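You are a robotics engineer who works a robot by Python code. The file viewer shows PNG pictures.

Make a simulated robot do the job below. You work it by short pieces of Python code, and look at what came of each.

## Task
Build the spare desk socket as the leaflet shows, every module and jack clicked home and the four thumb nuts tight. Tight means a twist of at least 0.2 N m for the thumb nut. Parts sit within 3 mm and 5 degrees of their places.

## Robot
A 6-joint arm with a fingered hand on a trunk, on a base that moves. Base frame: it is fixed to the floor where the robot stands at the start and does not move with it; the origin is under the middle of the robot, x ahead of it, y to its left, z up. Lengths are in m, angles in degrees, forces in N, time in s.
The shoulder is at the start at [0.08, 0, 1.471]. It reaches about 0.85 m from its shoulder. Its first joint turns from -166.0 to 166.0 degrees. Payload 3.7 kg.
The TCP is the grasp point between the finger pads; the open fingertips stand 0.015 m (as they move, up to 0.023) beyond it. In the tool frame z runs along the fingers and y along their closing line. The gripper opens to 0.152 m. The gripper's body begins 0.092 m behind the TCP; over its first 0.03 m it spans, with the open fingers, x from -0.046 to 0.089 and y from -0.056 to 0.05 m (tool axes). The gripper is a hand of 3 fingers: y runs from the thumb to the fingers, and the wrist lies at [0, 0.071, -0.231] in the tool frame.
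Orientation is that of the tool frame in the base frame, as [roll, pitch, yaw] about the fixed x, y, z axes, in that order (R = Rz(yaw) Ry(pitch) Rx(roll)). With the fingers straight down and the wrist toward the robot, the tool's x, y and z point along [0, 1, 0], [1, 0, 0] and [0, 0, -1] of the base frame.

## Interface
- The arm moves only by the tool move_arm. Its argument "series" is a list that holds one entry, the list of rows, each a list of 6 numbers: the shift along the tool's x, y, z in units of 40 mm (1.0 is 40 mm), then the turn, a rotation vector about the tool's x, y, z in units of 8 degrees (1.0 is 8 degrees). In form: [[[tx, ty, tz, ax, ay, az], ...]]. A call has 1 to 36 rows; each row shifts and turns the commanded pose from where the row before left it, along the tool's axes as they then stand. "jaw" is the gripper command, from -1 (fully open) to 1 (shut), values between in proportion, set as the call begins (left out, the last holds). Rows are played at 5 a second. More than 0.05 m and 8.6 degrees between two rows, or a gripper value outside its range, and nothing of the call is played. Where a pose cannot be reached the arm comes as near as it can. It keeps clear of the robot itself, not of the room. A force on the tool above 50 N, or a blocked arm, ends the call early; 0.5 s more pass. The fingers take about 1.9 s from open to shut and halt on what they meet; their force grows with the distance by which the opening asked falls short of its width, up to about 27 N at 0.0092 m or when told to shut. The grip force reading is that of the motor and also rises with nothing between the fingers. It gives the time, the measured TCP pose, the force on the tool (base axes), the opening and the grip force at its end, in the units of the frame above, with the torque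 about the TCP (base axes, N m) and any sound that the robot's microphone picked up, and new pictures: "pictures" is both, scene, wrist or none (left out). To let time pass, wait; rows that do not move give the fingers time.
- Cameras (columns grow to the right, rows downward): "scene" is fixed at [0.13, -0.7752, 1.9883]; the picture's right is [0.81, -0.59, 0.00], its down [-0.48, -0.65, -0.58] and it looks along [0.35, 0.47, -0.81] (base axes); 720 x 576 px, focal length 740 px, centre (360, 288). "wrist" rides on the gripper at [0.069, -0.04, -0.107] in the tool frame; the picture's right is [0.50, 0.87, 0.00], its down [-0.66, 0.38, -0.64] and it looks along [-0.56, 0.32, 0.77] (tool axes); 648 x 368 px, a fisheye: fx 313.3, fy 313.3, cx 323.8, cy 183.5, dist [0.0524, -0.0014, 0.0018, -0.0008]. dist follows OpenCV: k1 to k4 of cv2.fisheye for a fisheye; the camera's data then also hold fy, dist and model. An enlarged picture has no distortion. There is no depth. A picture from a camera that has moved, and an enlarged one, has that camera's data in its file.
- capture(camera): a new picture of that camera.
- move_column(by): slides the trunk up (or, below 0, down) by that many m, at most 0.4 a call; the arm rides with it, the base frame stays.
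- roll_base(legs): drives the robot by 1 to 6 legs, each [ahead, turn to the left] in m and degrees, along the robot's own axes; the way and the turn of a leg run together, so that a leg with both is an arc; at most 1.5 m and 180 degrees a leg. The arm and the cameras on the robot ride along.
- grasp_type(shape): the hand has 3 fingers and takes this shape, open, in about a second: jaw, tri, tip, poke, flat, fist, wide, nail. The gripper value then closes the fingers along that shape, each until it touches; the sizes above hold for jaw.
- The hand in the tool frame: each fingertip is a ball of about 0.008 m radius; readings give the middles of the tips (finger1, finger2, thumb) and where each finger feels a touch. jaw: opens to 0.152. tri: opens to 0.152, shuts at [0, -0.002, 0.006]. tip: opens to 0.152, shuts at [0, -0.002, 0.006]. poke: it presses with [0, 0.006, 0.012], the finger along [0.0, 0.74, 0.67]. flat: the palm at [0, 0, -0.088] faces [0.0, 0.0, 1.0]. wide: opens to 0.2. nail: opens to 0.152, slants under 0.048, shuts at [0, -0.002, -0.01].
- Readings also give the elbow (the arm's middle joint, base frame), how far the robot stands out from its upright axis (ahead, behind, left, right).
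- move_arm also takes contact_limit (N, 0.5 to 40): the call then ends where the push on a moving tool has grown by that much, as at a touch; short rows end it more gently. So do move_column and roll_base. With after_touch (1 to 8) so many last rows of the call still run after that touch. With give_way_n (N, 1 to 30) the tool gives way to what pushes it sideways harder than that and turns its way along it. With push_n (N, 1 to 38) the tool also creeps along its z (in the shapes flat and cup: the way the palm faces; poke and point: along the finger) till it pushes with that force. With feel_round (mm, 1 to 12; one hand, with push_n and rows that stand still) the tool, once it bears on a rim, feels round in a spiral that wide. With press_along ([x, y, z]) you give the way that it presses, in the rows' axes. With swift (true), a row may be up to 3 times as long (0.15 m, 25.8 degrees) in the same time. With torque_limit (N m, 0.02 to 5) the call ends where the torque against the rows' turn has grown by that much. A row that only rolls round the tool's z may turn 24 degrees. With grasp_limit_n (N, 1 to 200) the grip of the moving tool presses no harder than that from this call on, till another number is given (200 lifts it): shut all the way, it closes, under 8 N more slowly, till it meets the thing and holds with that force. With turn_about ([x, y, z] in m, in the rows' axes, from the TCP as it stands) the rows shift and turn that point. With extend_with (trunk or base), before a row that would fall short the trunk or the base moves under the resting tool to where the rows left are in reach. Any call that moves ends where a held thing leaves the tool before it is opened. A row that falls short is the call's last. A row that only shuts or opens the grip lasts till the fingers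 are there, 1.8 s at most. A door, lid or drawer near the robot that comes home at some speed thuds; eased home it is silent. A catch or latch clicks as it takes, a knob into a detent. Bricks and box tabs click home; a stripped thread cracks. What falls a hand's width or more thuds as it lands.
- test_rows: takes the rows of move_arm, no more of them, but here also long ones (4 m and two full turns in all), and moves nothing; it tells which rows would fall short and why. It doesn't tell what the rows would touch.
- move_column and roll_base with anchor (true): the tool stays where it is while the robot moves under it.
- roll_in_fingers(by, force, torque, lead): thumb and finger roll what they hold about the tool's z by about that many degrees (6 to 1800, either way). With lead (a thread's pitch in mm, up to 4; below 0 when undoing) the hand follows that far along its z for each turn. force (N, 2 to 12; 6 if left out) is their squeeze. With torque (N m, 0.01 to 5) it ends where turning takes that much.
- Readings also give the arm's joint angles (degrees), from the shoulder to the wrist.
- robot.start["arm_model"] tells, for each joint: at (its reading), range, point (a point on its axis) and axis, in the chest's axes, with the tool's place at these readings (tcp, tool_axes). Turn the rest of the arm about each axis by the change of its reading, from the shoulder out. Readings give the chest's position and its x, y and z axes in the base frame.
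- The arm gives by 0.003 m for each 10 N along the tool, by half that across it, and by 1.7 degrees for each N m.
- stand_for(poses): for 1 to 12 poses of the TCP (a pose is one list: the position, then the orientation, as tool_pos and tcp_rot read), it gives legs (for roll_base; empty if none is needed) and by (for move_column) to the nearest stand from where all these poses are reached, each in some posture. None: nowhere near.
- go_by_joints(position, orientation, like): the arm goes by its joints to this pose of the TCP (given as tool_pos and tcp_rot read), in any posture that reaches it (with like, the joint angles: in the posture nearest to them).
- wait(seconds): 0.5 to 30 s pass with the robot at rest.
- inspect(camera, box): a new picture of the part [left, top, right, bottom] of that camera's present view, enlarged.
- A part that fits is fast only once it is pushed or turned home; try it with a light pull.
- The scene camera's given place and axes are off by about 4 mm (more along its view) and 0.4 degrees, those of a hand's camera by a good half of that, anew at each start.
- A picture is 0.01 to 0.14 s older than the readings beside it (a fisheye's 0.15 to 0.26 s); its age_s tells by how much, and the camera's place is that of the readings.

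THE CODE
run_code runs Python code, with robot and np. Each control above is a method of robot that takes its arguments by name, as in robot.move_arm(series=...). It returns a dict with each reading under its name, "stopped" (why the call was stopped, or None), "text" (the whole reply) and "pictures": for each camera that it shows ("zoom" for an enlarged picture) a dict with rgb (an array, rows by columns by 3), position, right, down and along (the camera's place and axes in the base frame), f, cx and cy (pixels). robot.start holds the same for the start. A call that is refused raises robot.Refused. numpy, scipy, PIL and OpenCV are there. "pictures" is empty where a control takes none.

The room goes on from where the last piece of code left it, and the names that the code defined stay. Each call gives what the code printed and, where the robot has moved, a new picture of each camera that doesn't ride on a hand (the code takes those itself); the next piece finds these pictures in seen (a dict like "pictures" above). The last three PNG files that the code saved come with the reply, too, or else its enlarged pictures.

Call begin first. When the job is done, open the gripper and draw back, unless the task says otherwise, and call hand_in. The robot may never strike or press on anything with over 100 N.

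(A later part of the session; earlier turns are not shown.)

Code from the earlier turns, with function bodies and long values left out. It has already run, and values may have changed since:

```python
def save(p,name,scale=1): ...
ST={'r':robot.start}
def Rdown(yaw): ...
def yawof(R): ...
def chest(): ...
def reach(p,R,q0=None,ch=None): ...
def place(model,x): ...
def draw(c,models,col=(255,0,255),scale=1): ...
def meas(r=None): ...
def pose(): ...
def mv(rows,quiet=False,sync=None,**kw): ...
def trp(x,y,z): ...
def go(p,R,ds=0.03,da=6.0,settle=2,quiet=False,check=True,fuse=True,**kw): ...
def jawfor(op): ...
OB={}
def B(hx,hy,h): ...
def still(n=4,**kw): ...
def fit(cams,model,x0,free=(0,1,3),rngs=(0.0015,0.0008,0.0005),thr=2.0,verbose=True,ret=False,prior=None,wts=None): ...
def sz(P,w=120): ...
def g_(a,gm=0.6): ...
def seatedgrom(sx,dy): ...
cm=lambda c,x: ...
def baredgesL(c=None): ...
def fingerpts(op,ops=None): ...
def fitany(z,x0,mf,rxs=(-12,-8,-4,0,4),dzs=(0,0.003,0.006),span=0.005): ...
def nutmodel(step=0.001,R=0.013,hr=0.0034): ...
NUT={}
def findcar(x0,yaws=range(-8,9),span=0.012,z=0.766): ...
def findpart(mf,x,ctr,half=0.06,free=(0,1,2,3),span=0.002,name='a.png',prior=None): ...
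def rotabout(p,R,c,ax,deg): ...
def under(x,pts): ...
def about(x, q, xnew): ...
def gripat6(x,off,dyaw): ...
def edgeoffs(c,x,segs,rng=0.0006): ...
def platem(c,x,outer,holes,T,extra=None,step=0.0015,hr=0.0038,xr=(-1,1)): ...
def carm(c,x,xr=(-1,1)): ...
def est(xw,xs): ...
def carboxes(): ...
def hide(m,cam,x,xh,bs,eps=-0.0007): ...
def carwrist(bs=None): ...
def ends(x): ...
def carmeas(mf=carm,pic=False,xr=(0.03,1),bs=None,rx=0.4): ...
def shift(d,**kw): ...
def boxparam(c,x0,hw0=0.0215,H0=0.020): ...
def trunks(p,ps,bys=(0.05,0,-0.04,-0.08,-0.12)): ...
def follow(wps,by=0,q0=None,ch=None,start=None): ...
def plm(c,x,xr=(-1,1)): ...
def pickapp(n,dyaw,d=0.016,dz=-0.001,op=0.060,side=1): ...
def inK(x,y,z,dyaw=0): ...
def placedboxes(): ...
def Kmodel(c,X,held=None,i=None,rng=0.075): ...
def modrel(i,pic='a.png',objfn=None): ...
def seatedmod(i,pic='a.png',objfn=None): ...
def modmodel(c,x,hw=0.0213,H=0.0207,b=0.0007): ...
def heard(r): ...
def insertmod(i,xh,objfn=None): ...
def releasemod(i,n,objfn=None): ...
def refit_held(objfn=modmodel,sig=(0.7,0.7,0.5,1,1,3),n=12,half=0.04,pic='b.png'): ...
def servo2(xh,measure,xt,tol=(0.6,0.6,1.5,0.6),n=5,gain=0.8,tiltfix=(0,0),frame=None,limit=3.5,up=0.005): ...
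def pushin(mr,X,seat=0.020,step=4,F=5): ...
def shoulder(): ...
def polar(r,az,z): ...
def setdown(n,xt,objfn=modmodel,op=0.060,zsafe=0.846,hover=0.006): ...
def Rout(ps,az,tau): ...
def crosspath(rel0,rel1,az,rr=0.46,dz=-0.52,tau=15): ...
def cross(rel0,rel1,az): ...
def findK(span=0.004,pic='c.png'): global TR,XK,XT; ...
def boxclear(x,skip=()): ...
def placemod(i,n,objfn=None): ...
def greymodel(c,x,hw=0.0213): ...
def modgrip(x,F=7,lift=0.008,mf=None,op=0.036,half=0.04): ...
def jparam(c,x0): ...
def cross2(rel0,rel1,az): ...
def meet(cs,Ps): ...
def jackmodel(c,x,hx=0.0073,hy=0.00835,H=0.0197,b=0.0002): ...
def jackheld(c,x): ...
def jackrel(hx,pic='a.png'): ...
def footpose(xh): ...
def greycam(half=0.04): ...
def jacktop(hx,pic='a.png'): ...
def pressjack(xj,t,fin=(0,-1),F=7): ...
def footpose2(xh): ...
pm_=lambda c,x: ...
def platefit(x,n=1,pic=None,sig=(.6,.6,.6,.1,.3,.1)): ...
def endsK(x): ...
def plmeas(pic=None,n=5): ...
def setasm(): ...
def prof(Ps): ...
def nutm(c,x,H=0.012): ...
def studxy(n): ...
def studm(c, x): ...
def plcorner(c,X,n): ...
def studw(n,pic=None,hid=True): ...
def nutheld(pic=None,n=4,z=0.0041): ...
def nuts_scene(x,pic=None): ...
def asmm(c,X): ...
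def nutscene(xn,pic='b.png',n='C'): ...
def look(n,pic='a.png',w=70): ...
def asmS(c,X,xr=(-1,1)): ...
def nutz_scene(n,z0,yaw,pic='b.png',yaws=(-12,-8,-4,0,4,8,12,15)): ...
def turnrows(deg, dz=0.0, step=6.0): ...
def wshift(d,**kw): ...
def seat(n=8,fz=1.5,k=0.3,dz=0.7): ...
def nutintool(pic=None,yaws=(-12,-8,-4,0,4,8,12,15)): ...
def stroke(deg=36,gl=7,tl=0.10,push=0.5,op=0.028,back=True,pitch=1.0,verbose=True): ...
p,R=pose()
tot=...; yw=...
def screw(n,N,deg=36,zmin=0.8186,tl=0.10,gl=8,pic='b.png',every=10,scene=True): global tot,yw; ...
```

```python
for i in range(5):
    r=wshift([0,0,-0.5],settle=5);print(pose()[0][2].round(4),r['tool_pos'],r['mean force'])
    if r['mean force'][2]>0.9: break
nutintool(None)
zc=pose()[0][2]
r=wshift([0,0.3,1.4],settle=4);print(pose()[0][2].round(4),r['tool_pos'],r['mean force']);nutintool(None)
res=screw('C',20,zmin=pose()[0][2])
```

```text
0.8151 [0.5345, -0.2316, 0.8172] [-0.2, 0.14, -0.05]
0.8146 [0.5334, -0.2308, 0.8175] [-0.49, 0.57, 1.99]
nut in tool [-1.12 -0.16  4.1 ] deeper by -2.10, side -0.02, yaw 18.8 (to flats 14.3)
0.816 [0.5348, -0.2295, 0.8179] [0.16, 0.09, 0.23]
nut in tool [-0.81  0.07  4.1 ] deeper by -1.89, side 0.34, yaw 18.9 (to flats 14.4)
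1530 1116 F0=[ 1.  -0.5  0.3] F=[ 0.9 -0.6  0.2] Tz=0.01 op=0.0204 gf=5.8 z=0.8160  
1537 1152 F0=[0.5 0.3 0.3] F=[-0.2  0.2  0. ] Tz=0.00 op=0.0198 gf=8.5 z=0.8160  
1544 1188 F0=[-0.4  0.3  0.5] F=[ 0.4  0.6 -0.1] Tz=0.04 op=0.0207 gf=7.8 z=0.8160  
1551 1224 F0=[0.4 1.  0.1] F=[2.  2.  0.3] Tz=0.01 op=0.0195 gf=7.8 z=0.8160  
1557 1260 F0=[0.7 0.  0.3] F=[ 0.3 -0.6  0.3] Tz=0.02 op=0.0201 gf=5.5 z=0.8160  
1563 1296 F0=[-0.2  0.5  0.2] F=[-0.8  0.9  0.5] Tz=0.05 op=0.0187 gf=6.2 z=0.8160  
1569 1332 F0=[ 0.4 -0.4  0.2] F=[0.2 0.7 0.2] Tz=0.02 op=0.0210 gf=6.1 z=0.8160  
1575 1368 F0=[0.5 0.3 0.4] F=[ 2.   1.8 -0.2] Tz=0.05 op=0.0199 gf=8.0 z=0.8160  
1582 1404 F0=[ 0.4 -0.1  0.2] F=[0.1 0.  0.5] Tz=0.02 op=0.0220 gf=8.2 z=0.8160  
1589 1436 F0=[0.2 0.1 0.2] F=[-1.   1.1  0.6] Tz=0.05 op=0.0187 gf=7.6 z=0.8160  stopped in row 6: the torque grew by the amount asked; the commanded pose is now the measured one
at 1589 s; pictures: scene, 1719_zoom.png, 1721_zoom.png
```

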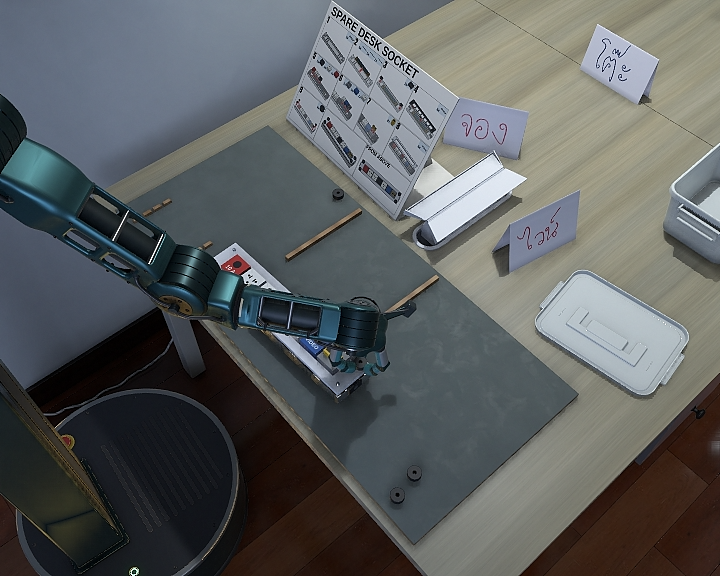

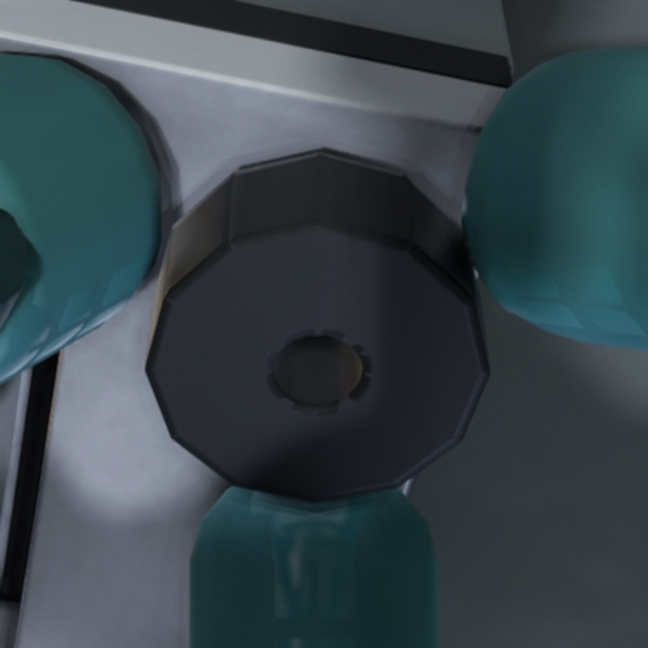

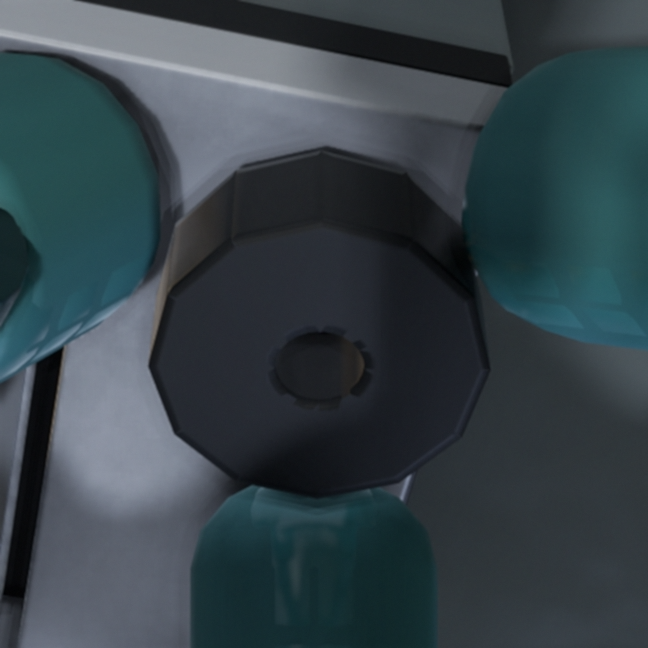

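```python
def Tz(n=4):
    T=[];F=[]
    for i in range(n):
        r=mv([[0]*6]*1,quiet=True);T.append(r['ft_torque']);F.append(r['ft_force'])
    return np.mean(T,0),np.mean(F,0)
r,p0,R0=res
print(Tz())
mv([[0]*6]*2,jaw=jawfor(0.028),quiet=True)
go(p0,R0,da=7.5,settle=2,fuse=False,check=False,quiet=True)
print('open',Tz(6));P,yw=nutz_scene('C',0.005,yw,pic=None)
r=mv([[0]*6]*6,jaw=1.0,grasp_limit_n=18)
print('closed',Tz())
for i in range(10):
    r=mv(turnrows(3,0,1.5)+[[0]*6],torque_limit=0.25,quiet=True);T,F=Tz(3)
    print('yaw %.1f T=%s F=%s op=%.4f gf=%.1f'%(yawof(meas()[1]),np.round(T,3),np.round(F,1),r['opening'],r['grip_force']),heard(r),r['stopped'] or '')
    if T[2]>0.23 or r['stopped']: break
P,yw=nutz_scene('C',0.005,yw)
```

```text
(array([0.005 , 0.    , 0.0225]), array([-0.65,  0.85,  0.25]))
open (array([ 0.025 , -0.0017,  0.0033]), array([0.2667, 0.2667, 0.5333]))
scene: nut top over stud top 5.07, side offset 0.43, yaw 10.7
t=1599.8 p=[ 0.5349 -0.2299  0.8157] yaw=-100.70 tilt=[0.02 0.1 ] F=[-0.8  2.1 -0.5] T=[-0.01  0.   -0.01] op=0.0207 gf=18.4  mean force: [-0.64, 1.3, 0.62] | touch: [[0.0124, 0.0068, 0.0061], [-0.0102, 0.0068, 0.0043], [0.0012, -0.0108, 0.0055]]
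   dp [ 0.2  0.9 -0.3] dr [ 0.1  -0.02 -0.2 ]
closed (array([-0.0175, -0.0025, -0.015 ]), array([-1.425,  2.475,  0.175]))
yaw -103.4 T=[ 0.01  -0.003  0.023] F=[-2.   2.9 -0.1] op=0.0203 gf=17.6 [] 
yaw -106.4 T=[0.037 0.02  0.13 ] F=[-2.1  2.7 -0.1] op=0.0202 gf=18.6 [] 
yaw -109.0 T=[-0.003  0.013  0.117] F=[-1.4  2.3 -0.3] op=0.0203 gf=17.7 [] 
yaw -112.1 T=[ 0.01  -0.017  0.137] F=[-2.1  2.2 -0.3] op=0.0203 gf=17.5 [] 
yaw -115.1 T=[ 0.017 -0.007  0.117] F=[-0.5  0.8 -0.5] op=0.0197 gf=17.9 [] 
yaw -118.4 T=[ 0.013 -0.023  0.117] F=[-0.3  0.2  0.8] op=0.0191 gf=17.4 [] 
yaw -121.1 T=[ 0.003 -0.003  0.157] F=[0.4 0.4 0.2] op=0.0193 gf=18.1 [] 
yaw -124.2 T=[0.033 0.01  0.143] F=[-1.2  2.1 -0.2] op=0.0197 gf=17.4 [] 
yaw -127.1 T=[0.047 0.013 0.157] F=[-1.7  1.7 -1.7] op=0.0196 gf=17.9 [] 
yaw -130.2 T=[ 0.043 -0.013  0.147] F=[ 0.8  2.6 -0.3] op=0.0197 gf=17.8 [] 
scene: nut top over stud top 4.73, side offset 0.05, yaw 17.5
at 1635 s; pictures: scene, b.png
```

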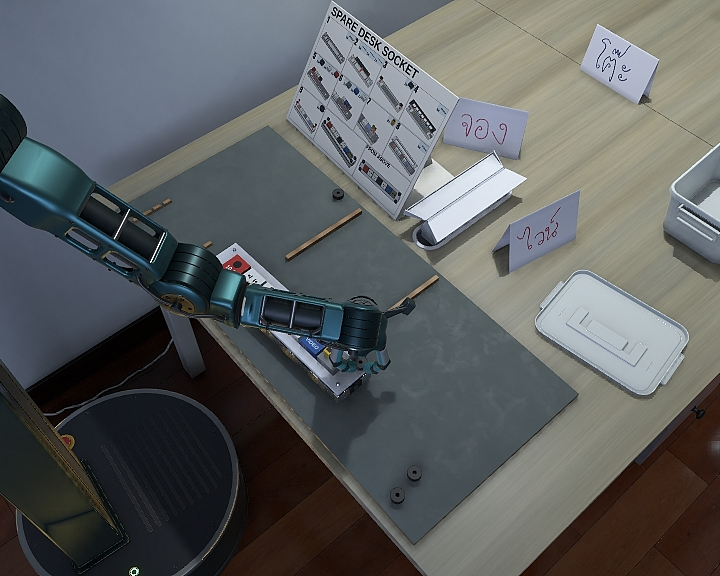

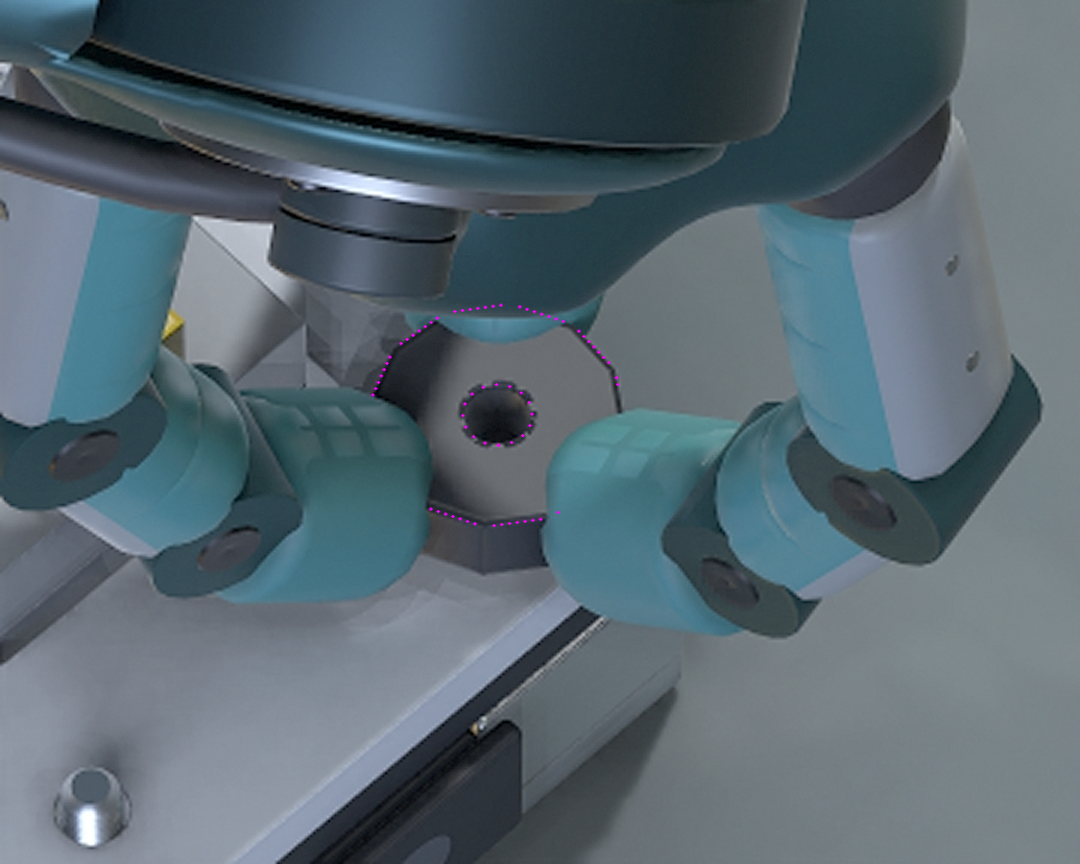

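```python
print(ST['r']['fingertips'],ST['r'].get('touch'))
nutintool('a.png')
mv([[0]*6]*3,jaw=jawfor(0.028),quiet=True)
go(p0,R0,da=7.5,settle=2,fuse=False,check=False,quiet=True)
P,yw=nutz_scene('C',0.005,yw,pic=None);nutintool('c.png')
S=[sz(trp(-0.12,0,0.04)),sz(trp(0.14,0,0.04))]
X=inK(0,-0.0005,0.008)
X2=fit(S,[asmS(c,X) for c in S],X,free=(0,1,3),rngs=(0.001,0.0006,0.0004),thr=1.0);print(np.round(endsK(X2),2))
save(np.hstack([draw(dict(c,rgb=g_(c['rgb'],0.7)),[place(asmS(c,X2),X2)]) for c in S]),'b.png')
```

```text
[[0.0137, 0.0079, 0.0053], [-0.0133, 0.0068, 0.0053], [0.0006, -0.0146, 0.0045]] [[0.0108, 0.0064, 0.0053], [-0.01, 0.006, 0.0052], [0.0009, -0.0121, 0.0045]]
nut in tool [-1.11  1.62  4.1 ] deeper by -3.32, side 1.53, yaw 16.8 (to flats 12.1)
scene: nut top over stud top 4.80, side offset 0.09, yaw 18.3
nut in tool [-2.27  0.97  4.1 ] deeper by -4.27, side 0.39, yaw 18.9 (to flats 14.5)
fit [  0.4852  -0.0502   0.8023 -82.8399   0.       0.    ] n [527, 703] med 0.12 mm inl 0.71
[[ 0.2   0.17  8.  ]
 [ 0.2  -0.99  8.  ]]
at 1639 s; pictures: scene, a.png, c.png, b.png
```

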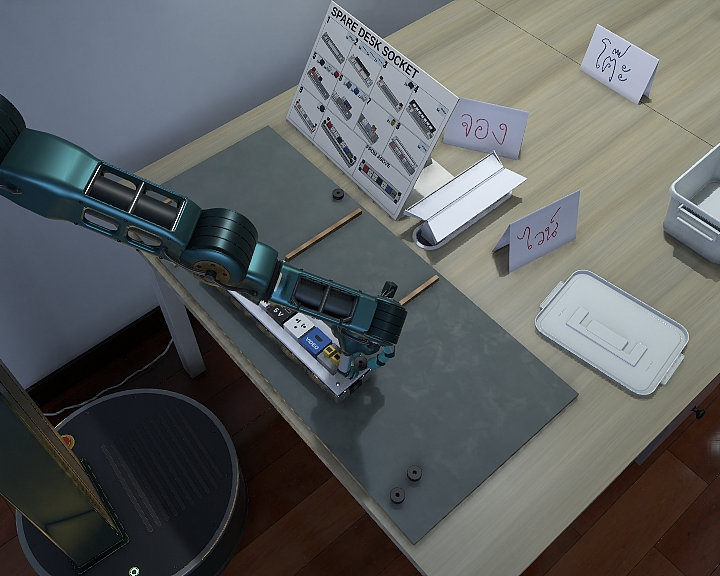

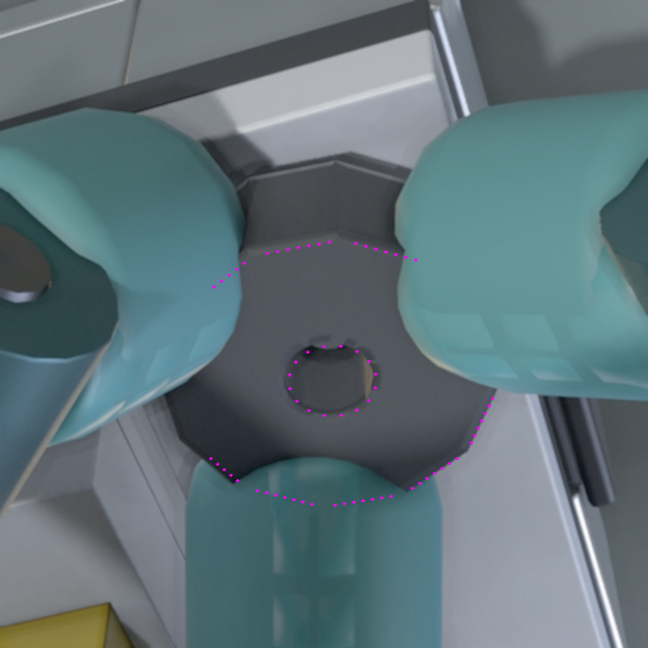

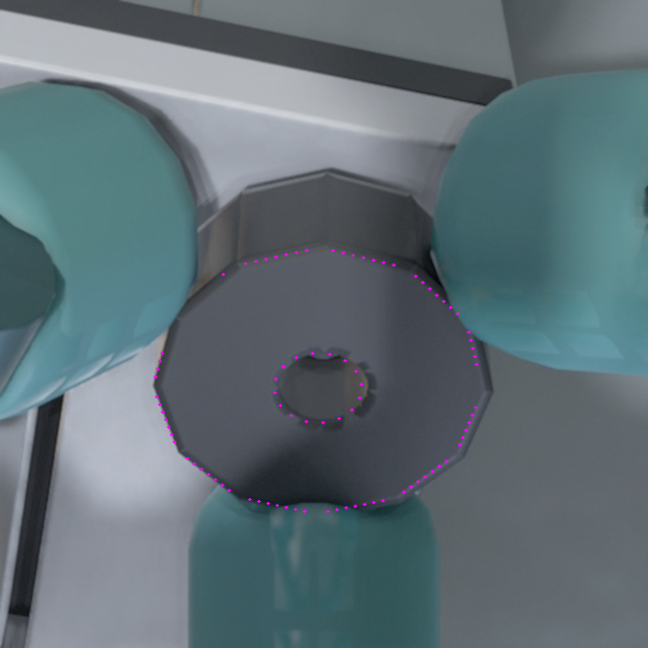

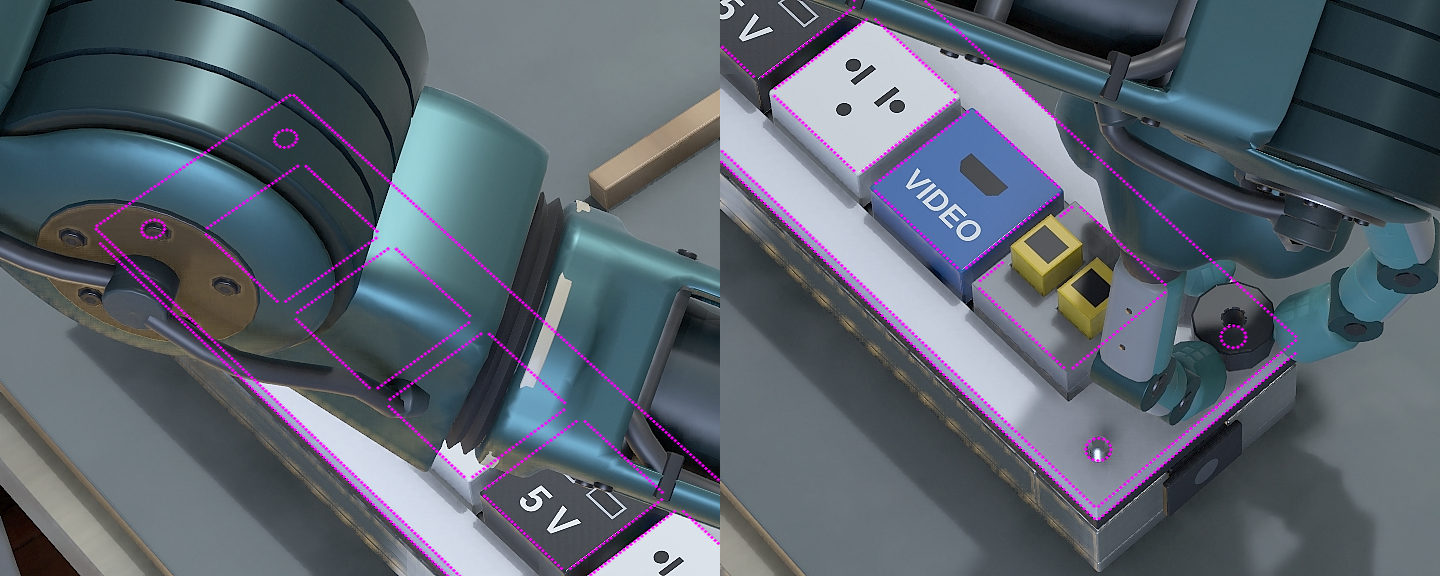

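```python
r=still(5);print(r['fingertips'],r.get('touch'),pose()[0])
nutintool('c.png')
```

```text
t=1640.0 p=[ 0.5362 -0.2308  0.8173] yaw=-100.60 tilt=[0.02 0.1 ] F=[-0.1 -0.2  0. ] T=[-0.01  0.02  0.  ] op=0.0282 gf=0.1  mean force: [-0.1, -0.59, -0.21] | touch: [-, [-0.0112, 0.0055, 0.0052], -]
   dp [1.5 0.  1.3] dr [ 0.1  -0.02 -0.1 ]
[[0.0175, 0.0099, 0.0052], [-0.0171, 0.0106, 0.0045], [0.0003, -0.0197, 0.0056]] [None, [-0.0112, 0.0055, 0.0052], None] [ 0.5347 -0.2308  0.816 ]
nut in tool [-2.12  1.1   4.1 ] deeper by -4.18, side 0.57, yaw 19.0 (to flats 14.6)
at 1640 s; pictures: scene, c.png
```

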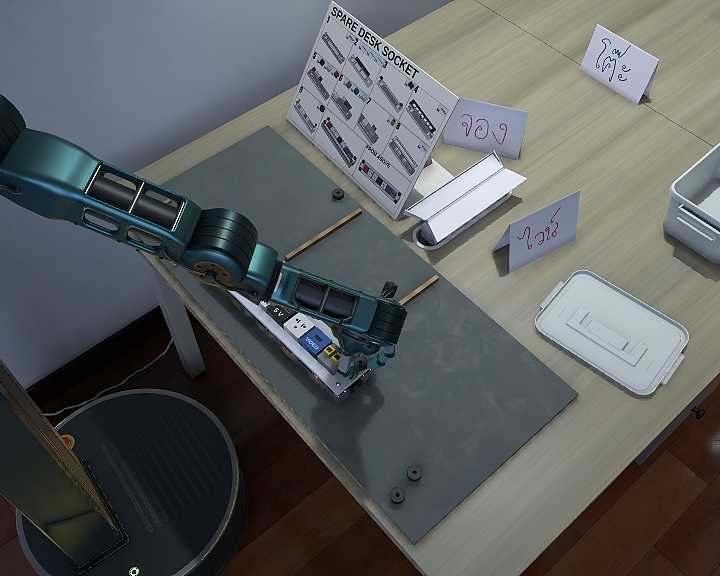

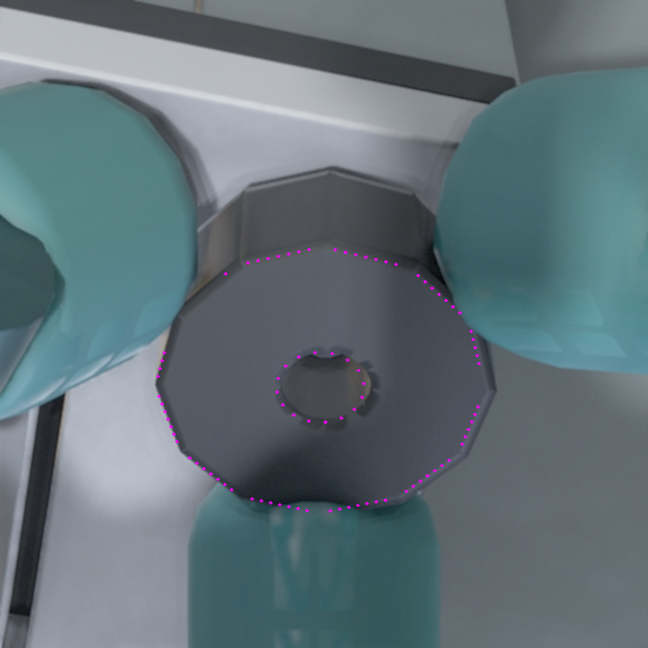

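```python
r=mv([[0]*6]*2,jaw=jawfor(0.033));print(r['fingertips'])
p,R=pose();r=go(p+[-0.0012,-0.0003,0.0003],Rdown(-108),da=4,settle=4,fuse=False,check=False,contact_limit=4);print(r['fingertips'])
nutintool('c.png')
```

```text
t=1640.8 p=[ 0.5363 -0.2307  0.8176] yaw=-100.60 tilt=[0.02 0.1 ] F=[ 0.  -0.6  0. ] T=[ 0.01  0.01 -0.01] op=0.0321 gf=0.1  mean force: [0.2, -0.19, 0.3] | touch: [-, -, [-0.0004, -0.0268, 0.0159]]
   dp [1.6 0.1 1.6] dr [ 0.1  -0.02 -0.1 ]
[[0.0213, 0.0118, 0.0058], [-0.0204, 0.0118, 0.0065], [-0.0001, -0.0243, 0.0063]]
t=1642.2 p=[ 0.5345 -0.2306  0.8182] yaw=-108.00 tilt=[-0.1   0.35] F=[-1.3  0.5 -0.7] T=[-0.01  0.   -0.02] op=0.0321 gf=0.0  mean force: [0.23, 0.23, 0.29]
   dp [1.  0.5 1.9] dr [ 0.35  0.1  -0.  ]
[[0.0213, 0.0118, 0.0058], [-0.0204, 0.0118, 0.0065], [0.0002, -0.0256, 0.0058]]
nut in tool [-0.57  0.72  4.1 ] deeper by -2.05, side 1.02, yaw 18.5 (to flats -8.6)
at 1642 s; pictures: scene, c.png
```

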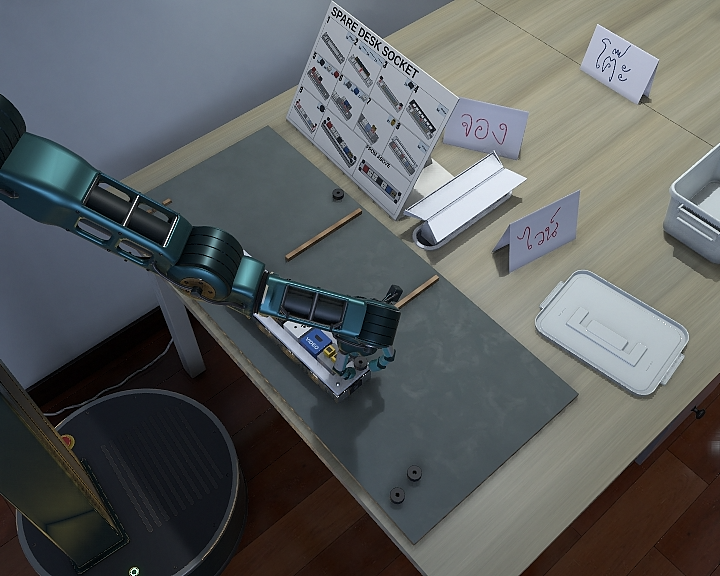

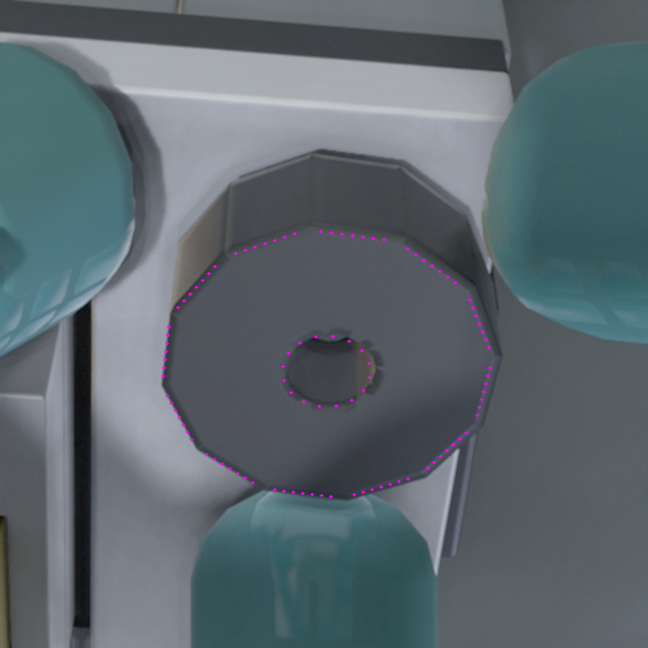

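```python
def tstroke(n,deg=28,step=4,gl=18,goal=0.255,tl=0.33,scene=True):
    global yw
    p0,R0=pose()
    r=mv([[0]*6]*5,jaw=1.0,grasp_limit_n=gl,quiet=True);print('closed',r['mean force'],r['grip_force'],r['opening'])
    Tm=0
    for i in range(int(deg/step)):
        r=mv(turnrows(step,0,2)+[[0]*6],torque_limit=tl,quiet=True);T,F=Tz(3)
        print('  yaw %.1f T=%s F=%s op=%.4f gf=%.1f'%(yawof(meas()[1]),np.round(T,3),np.round(F,1),r['opening'],r['grip_force']),heard(r) or '',r['stopped'] or '')
        if T[2]>goal:
            T2_,_=Tz(5);T=(3*T+5*T2_)/8;print('  again %.3f'%T[2])
        Tm=max(Tm,T[2])
        if T[2]>goal or r['stopped'] or heard(r): break
    mv([[0]*6]*3,jaw=jawfor(0.033),quiet=True)
    r=go(p0,R0,da=6,settle=3,fuse=False,check=False,quiet=True);print('back',r['mean force'],r.get('touch'))
    if scene: P,yw=nutz_scene(n,0.005,yw,pic='b.png')
    nutintool('a.png')
    return Tm
p,R=pose();go(p+[0.0002,-0.0008,0.0003],Rdown(-106),da=4,settle=2,fuse=False,check=False,quiet=True)
Tm=tstroke('C')
```

```text
closed [-0.02, -0.27, 0.52] 15.2 0.0208
  yaw -109.9 T=[0.003 0.013 0.057] F=[-1.9  1.3  0.1] op=0.0201 gf=18.1  
  yaw -113.7 T=[ 0.01  -0.     0.157] F=[-0.8  0.3  0.5] op=0.0197 gf=18.1  
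  yaw -117.7 T=[ 0.02  -0.003  0.163] F=[-2.7  0.1 -1.1] op=0.0199 gf=17.9  
  yaw -121.6 T=[0.01  0.01  0.167] F=[-2.8  2.2 -0.1] op=0.0196 gf=18.2  
  yaw -125.6 T=[0.    0.023 0.167] F=[-1.8  3.4 -0.1] op=0.0199 gf=18.2  
  yaw -129.8 T=[-0.02  0.    0.14] F=[-1.3  4.3 -0.7] op=0.0199 gf=18.4  
  yaw -133.6 T=[0.023 0.    0.19 ] F=[-0.2  5.1  0.4] op=0.0197 gf=18.0  
back [-0.12, 0.05, 0.17] [None, [-0.0199, 0.0145, 0.0159], None]
scene: nut top over stud top 3.73, side offset 0.25, yaw 5.0
nut in tool [-0.33 -0.14  4.1 ] deeper by -1.17, side 0.39, yaw 6.6 (to flats 7.5)
at 1672 s; pictures: scene, b.png, a.png
```

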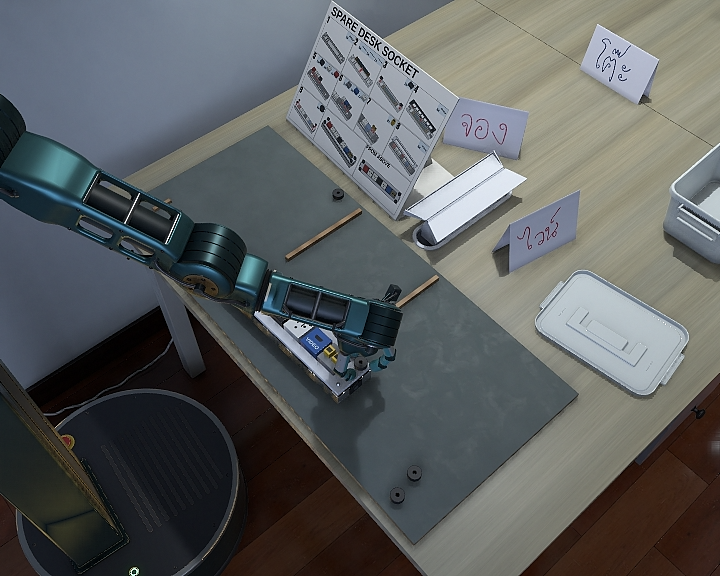

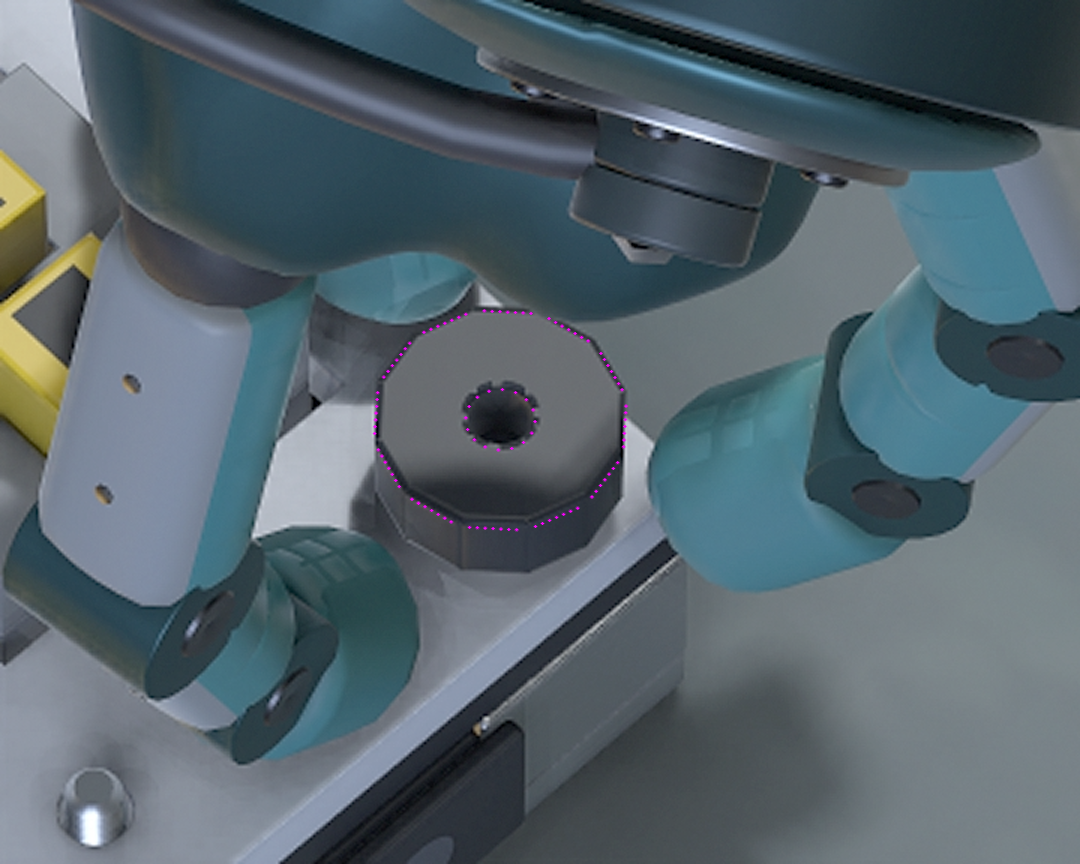

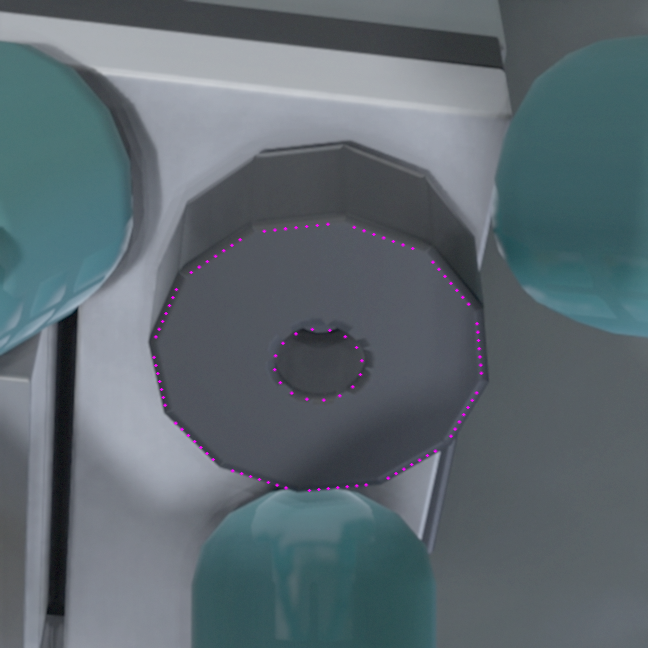

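```python
p,R=pose();go(p+[0.0,0.0003,0.0003],Rdown(-106),da=4,settle=2,fuse=False,check=False,quiet=True)
Tm=tstroke('C',gl=200)
```

```text
closed [0.35, 0.3, 0.64] 19.1 0.0191
  yaw -109.8 T=[-0.02   0.007  0.12 ] F=[ 3.5 -1.7  0.3] op=0.0186 gf=26.9  
  yaw -113.6 T=[-0.023  0.     0.193] F=[3.2 0.  0. ] op=0.0186 gf=27.7  
  yaw -117.6 T=[ 0.    -0.023  0.187] F=[2.9 0.1 0.1] op=0.0188 gf=26.9  
  yaw -121.6 T=[ 0.    -0.047  0.093] F=[-0.7 -2.5 -0.2] op=0.0189 gf=26.7  
  yaw -125.5 T=[ 0.023 -0.047  0.21 ] F=[-0.6 -3.3  0.3] op=0.0189 gf=27.1  
  yaw -129.6 T=[ 0.027 -0.067  0.2  ] F=[-1.3 -2.5 -0.2] op=0.0189 gf=26.8  
  yaw -133.3 T=[ 0.017 -0.043  0.223] F=[-2.2 -1.9 -0.2] op=0.0189 gf=27.2  
back [-0.01, 0.11, 0.19] None
scene: nut top over stud top 3.90, side offset 0.37, yaw 25.9
nut in tool [-0.3  -1.04  4.1 ] deeper by -0.50, side -0.37, yaw 22.0 (to flats -7.0)
at 1695 s; pictures: scene, b.png, a.png
```

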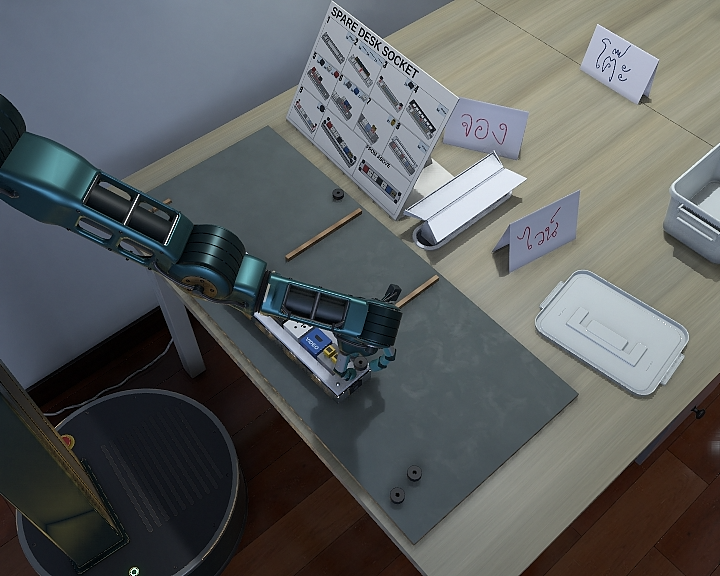

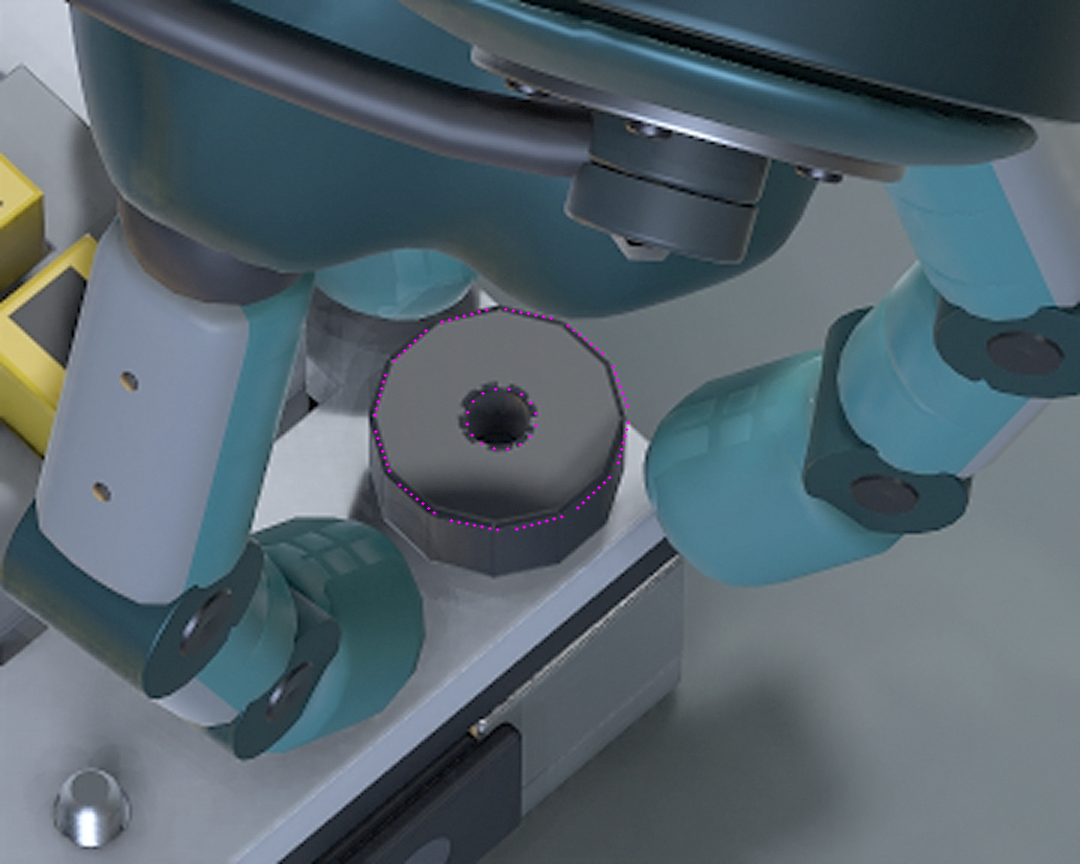

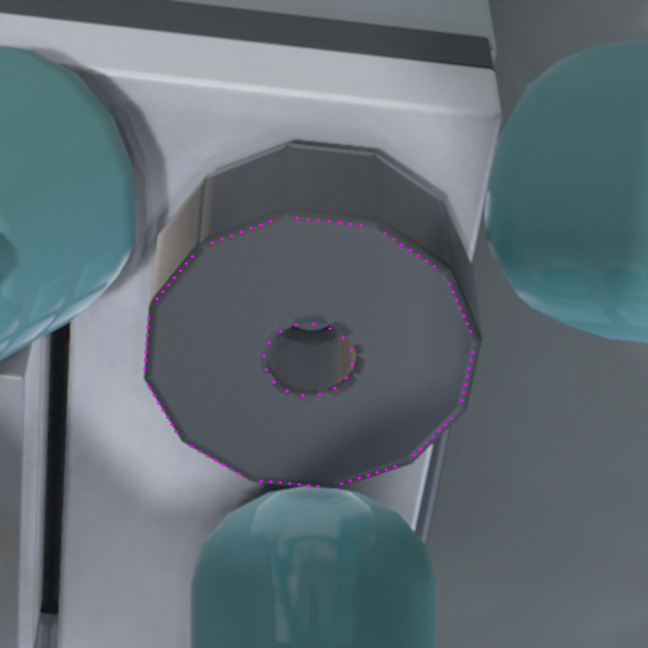

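```python
Tm=tstroke('C',gl=200,goal=0.26,tl=0.35)
```

```text
closed [-0.13, 0.6, 0.0] 19.0 0.0228
  yaw -109.7 T=[-0.003 -0.047  0.16 ] F=[-0.6  2.7  0.5] op=0.0225 gf=27.0  
  yaw -113.4 T=[ 0.    -0.03   0.213] F=[-0.8  3.1  0.2] op=0.0223 gf=27.2  
  yaw -117.4 T=[ 0.013 -0.023  0.26 ] F=[-0.   3.2 -2.4] op=0.0228 gf=27.1  
  yaw -121.7 T=[-0.017  0.02   0.27 ] F=[-1.   2.8  0.4] op=0.0226 gf=26.5  
  again 0.263
back [0.21, 0.06, -0.42] None
scene: nut top over stud top 4.01, side offset 0.01, yaw 11.4
nut in tool [-0.21 -0.03  4.1 ] deeper by -1.10, side 0.54, yaw 11.2 (to flats 12.0)
at 1716 s; pictures: scene, b.png, a.png
```

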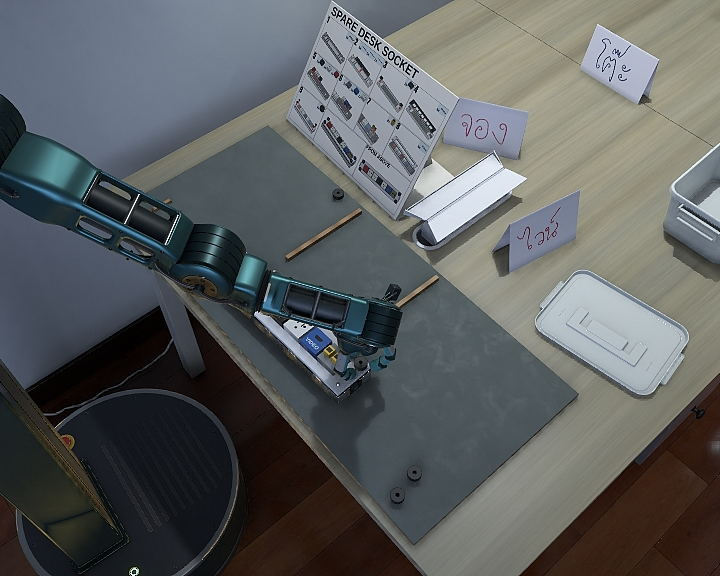

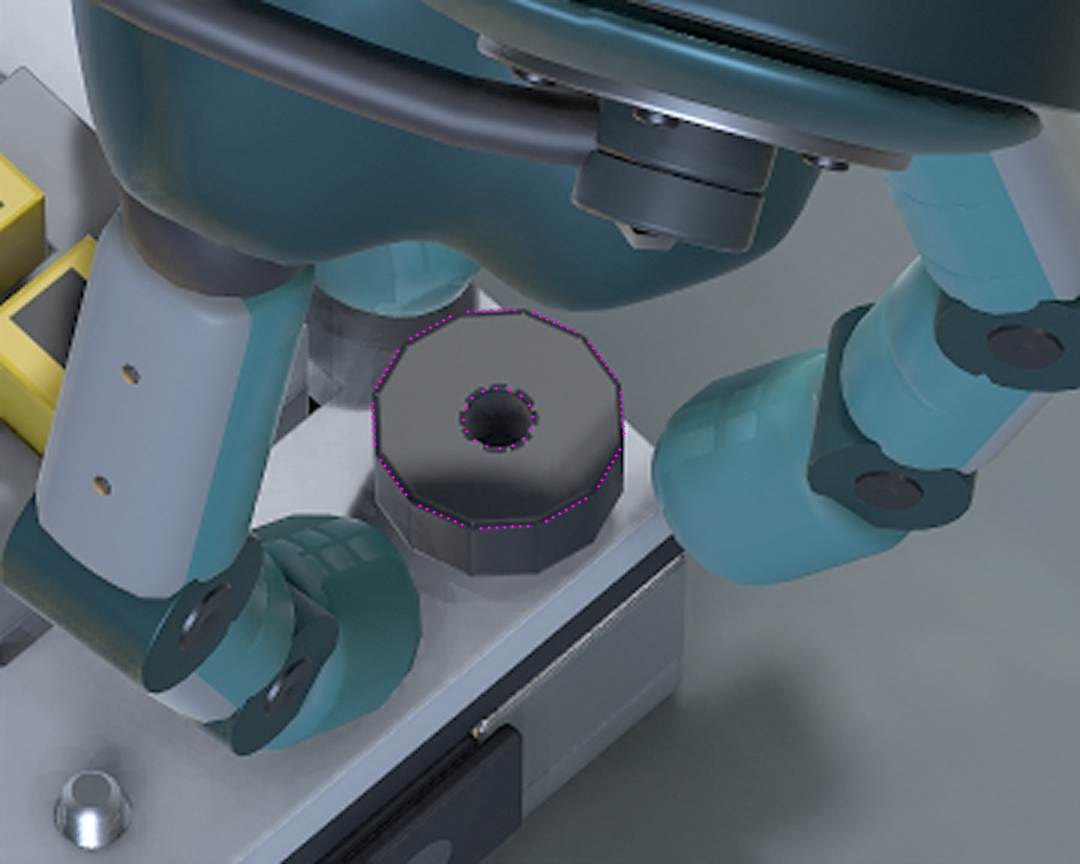

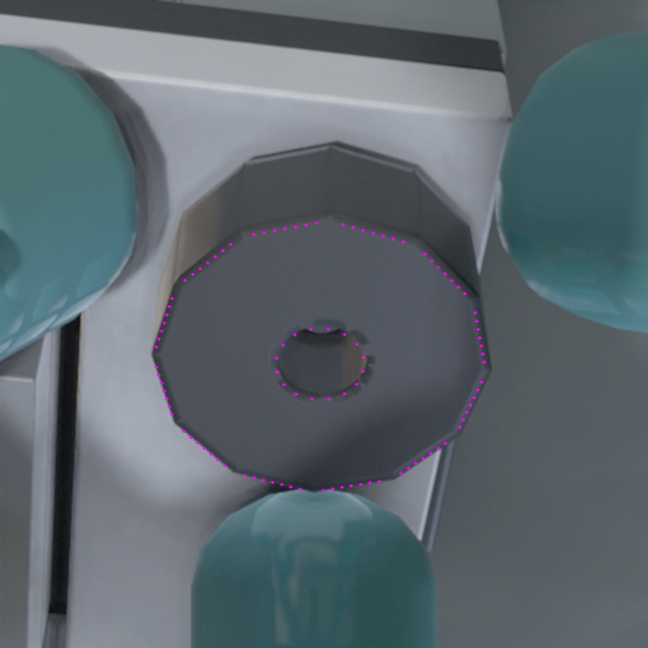

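```python
p,R=pose();r=go(p+[0,0,0.06],R,ds=0.006,settle=1,contact_limit=3)
OB['nutC']=(inK(0.1855,0.0275,0.0195)[:4],B(0.0125,0.0125,0.0115))
s=shoulder();print(s)
for nm in ('nut2','nut3','nut4'):
    P=NUT[nm][:3];az=np.degrees(np.arctan2(P[1]-s[1],P[0]-s[0]));print(nm,'r %.3f az %.1f'%(np.hypot(*(P[:2]-s[:2])),az))
    for by in (-0.06,-0.1,-0.14,-0.18):
        c,A=chest();out=[]
        for rl in (-120,-135,-150,-160):
            q0=[-az+5,40,0,50,30,-60,-rl-10]
            q,e=reach(np.r_[P[:2],0.775],Rdown(az+rl),q0,(c+[0,0,by],A));q2,e2=reach(np.r_[P[:2],0.86],Rdown(az+rl),q,(c+[0,0,by],A))
            out.append((rl,round(float(e),1),round(float(e2),1),int(q[3])))
        print(by,out)
look('C')
```

```text
t=1718.9 p=[ 0.5328 -0.232   0.8784] yaw=-106.00 tilt=[-0.07  0.12] F=[ 0.6  0.1 -0.6] T=[-0.02  0.03 -0.01] op=0.0333 gf=0.0  
   dp [-0.9 -0.4  1.5] dr [ 0.12  0.07 -0.  ]
[0.1539 0.0898 1.3342]
nut2 r 0.618 az 6.9
-0.06 [(-120, 107.5, 19.8, 14), (-135, 73.1, 0.0, 14), (-150, 41.9, 0.0, 14), (-160, 25.5, 0.0, 14)]
-0.1 [(-120, 62.4, 0.0, 14), (-135, 23.2, 0.0, 14), (-150, 0.1, 0.1, 26), (-160, 0.0, 0.0, 33)]
-0.14 [(-120, 24.0, 0.0, 14), (-135, 0.0, 0.0, 30), (-150, 0.0, 0.0, 41), (-160, 0.0, 0.0, 45)]
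-0.18 [(-120, 0.0, 0.0, 23), (-135, 0.0, 0.0, 41), (-150, 0.1, 0.0, 49), (-160, 0.1, 0.0, 52)]
nut3 r 0.633 az -57.4
-0.06 [(-120, 141.4, 57.2, 14), (-135, 110.6, 18.4, 14), (-150, 83.3, 0.0, 14), (-160, 69.1, 0.1, 14)]
-0.1 [(-120, 98.6, 28.1, 14), (-135, 63.3, 0.1, 14), (-150, 31.6, 0.0, 14), (-160, 15.0, 0.1, 14)]
-0.14 [(-120, 61.4, 6.9, 14), (-135, 22.8, 0.0, 14), (-150, 0.1, 0.0, 26), (-160, 0.0, 0.0, 33)]
-0.18 [(-120, 31.3, 0.1, 14), (-135, 0.0, 0.0, 25), (-150, 0.0, 0.0, 39), (-160, 0.0, 0.0, 43)]
nut4 r 0.618 az -61.6
-0.06 [(-120, 107.0, 19.2, 14), (-135, 72.5, 0.0, 14), (-150, 41.2, 0.0, 14), (-160, 24.8, 0.0, 14)]
-0.1 [(-120, 61.8, 0.0, 14), (-135, 22.6, 0.1, 14), (-150, 0.1, 0.1, 26), (-160, 0.0, 0.0, 33)]
-0.14 [(-120, 23.4, 0.0, 14), (-135, 0.0, 0.0, 30), (-150, 0.0, 0.0, 41), (-160, 0.0, 0.0, 45)]
-0.18 [(-120, 0.1, 0.0, 24), (-135, 0.0, 0.0, 41), (-150, 0.1, 0.0, 49), (-160, 0.1, 0.0, 53)]
at 1719 s; pictures: scene, a.png
```

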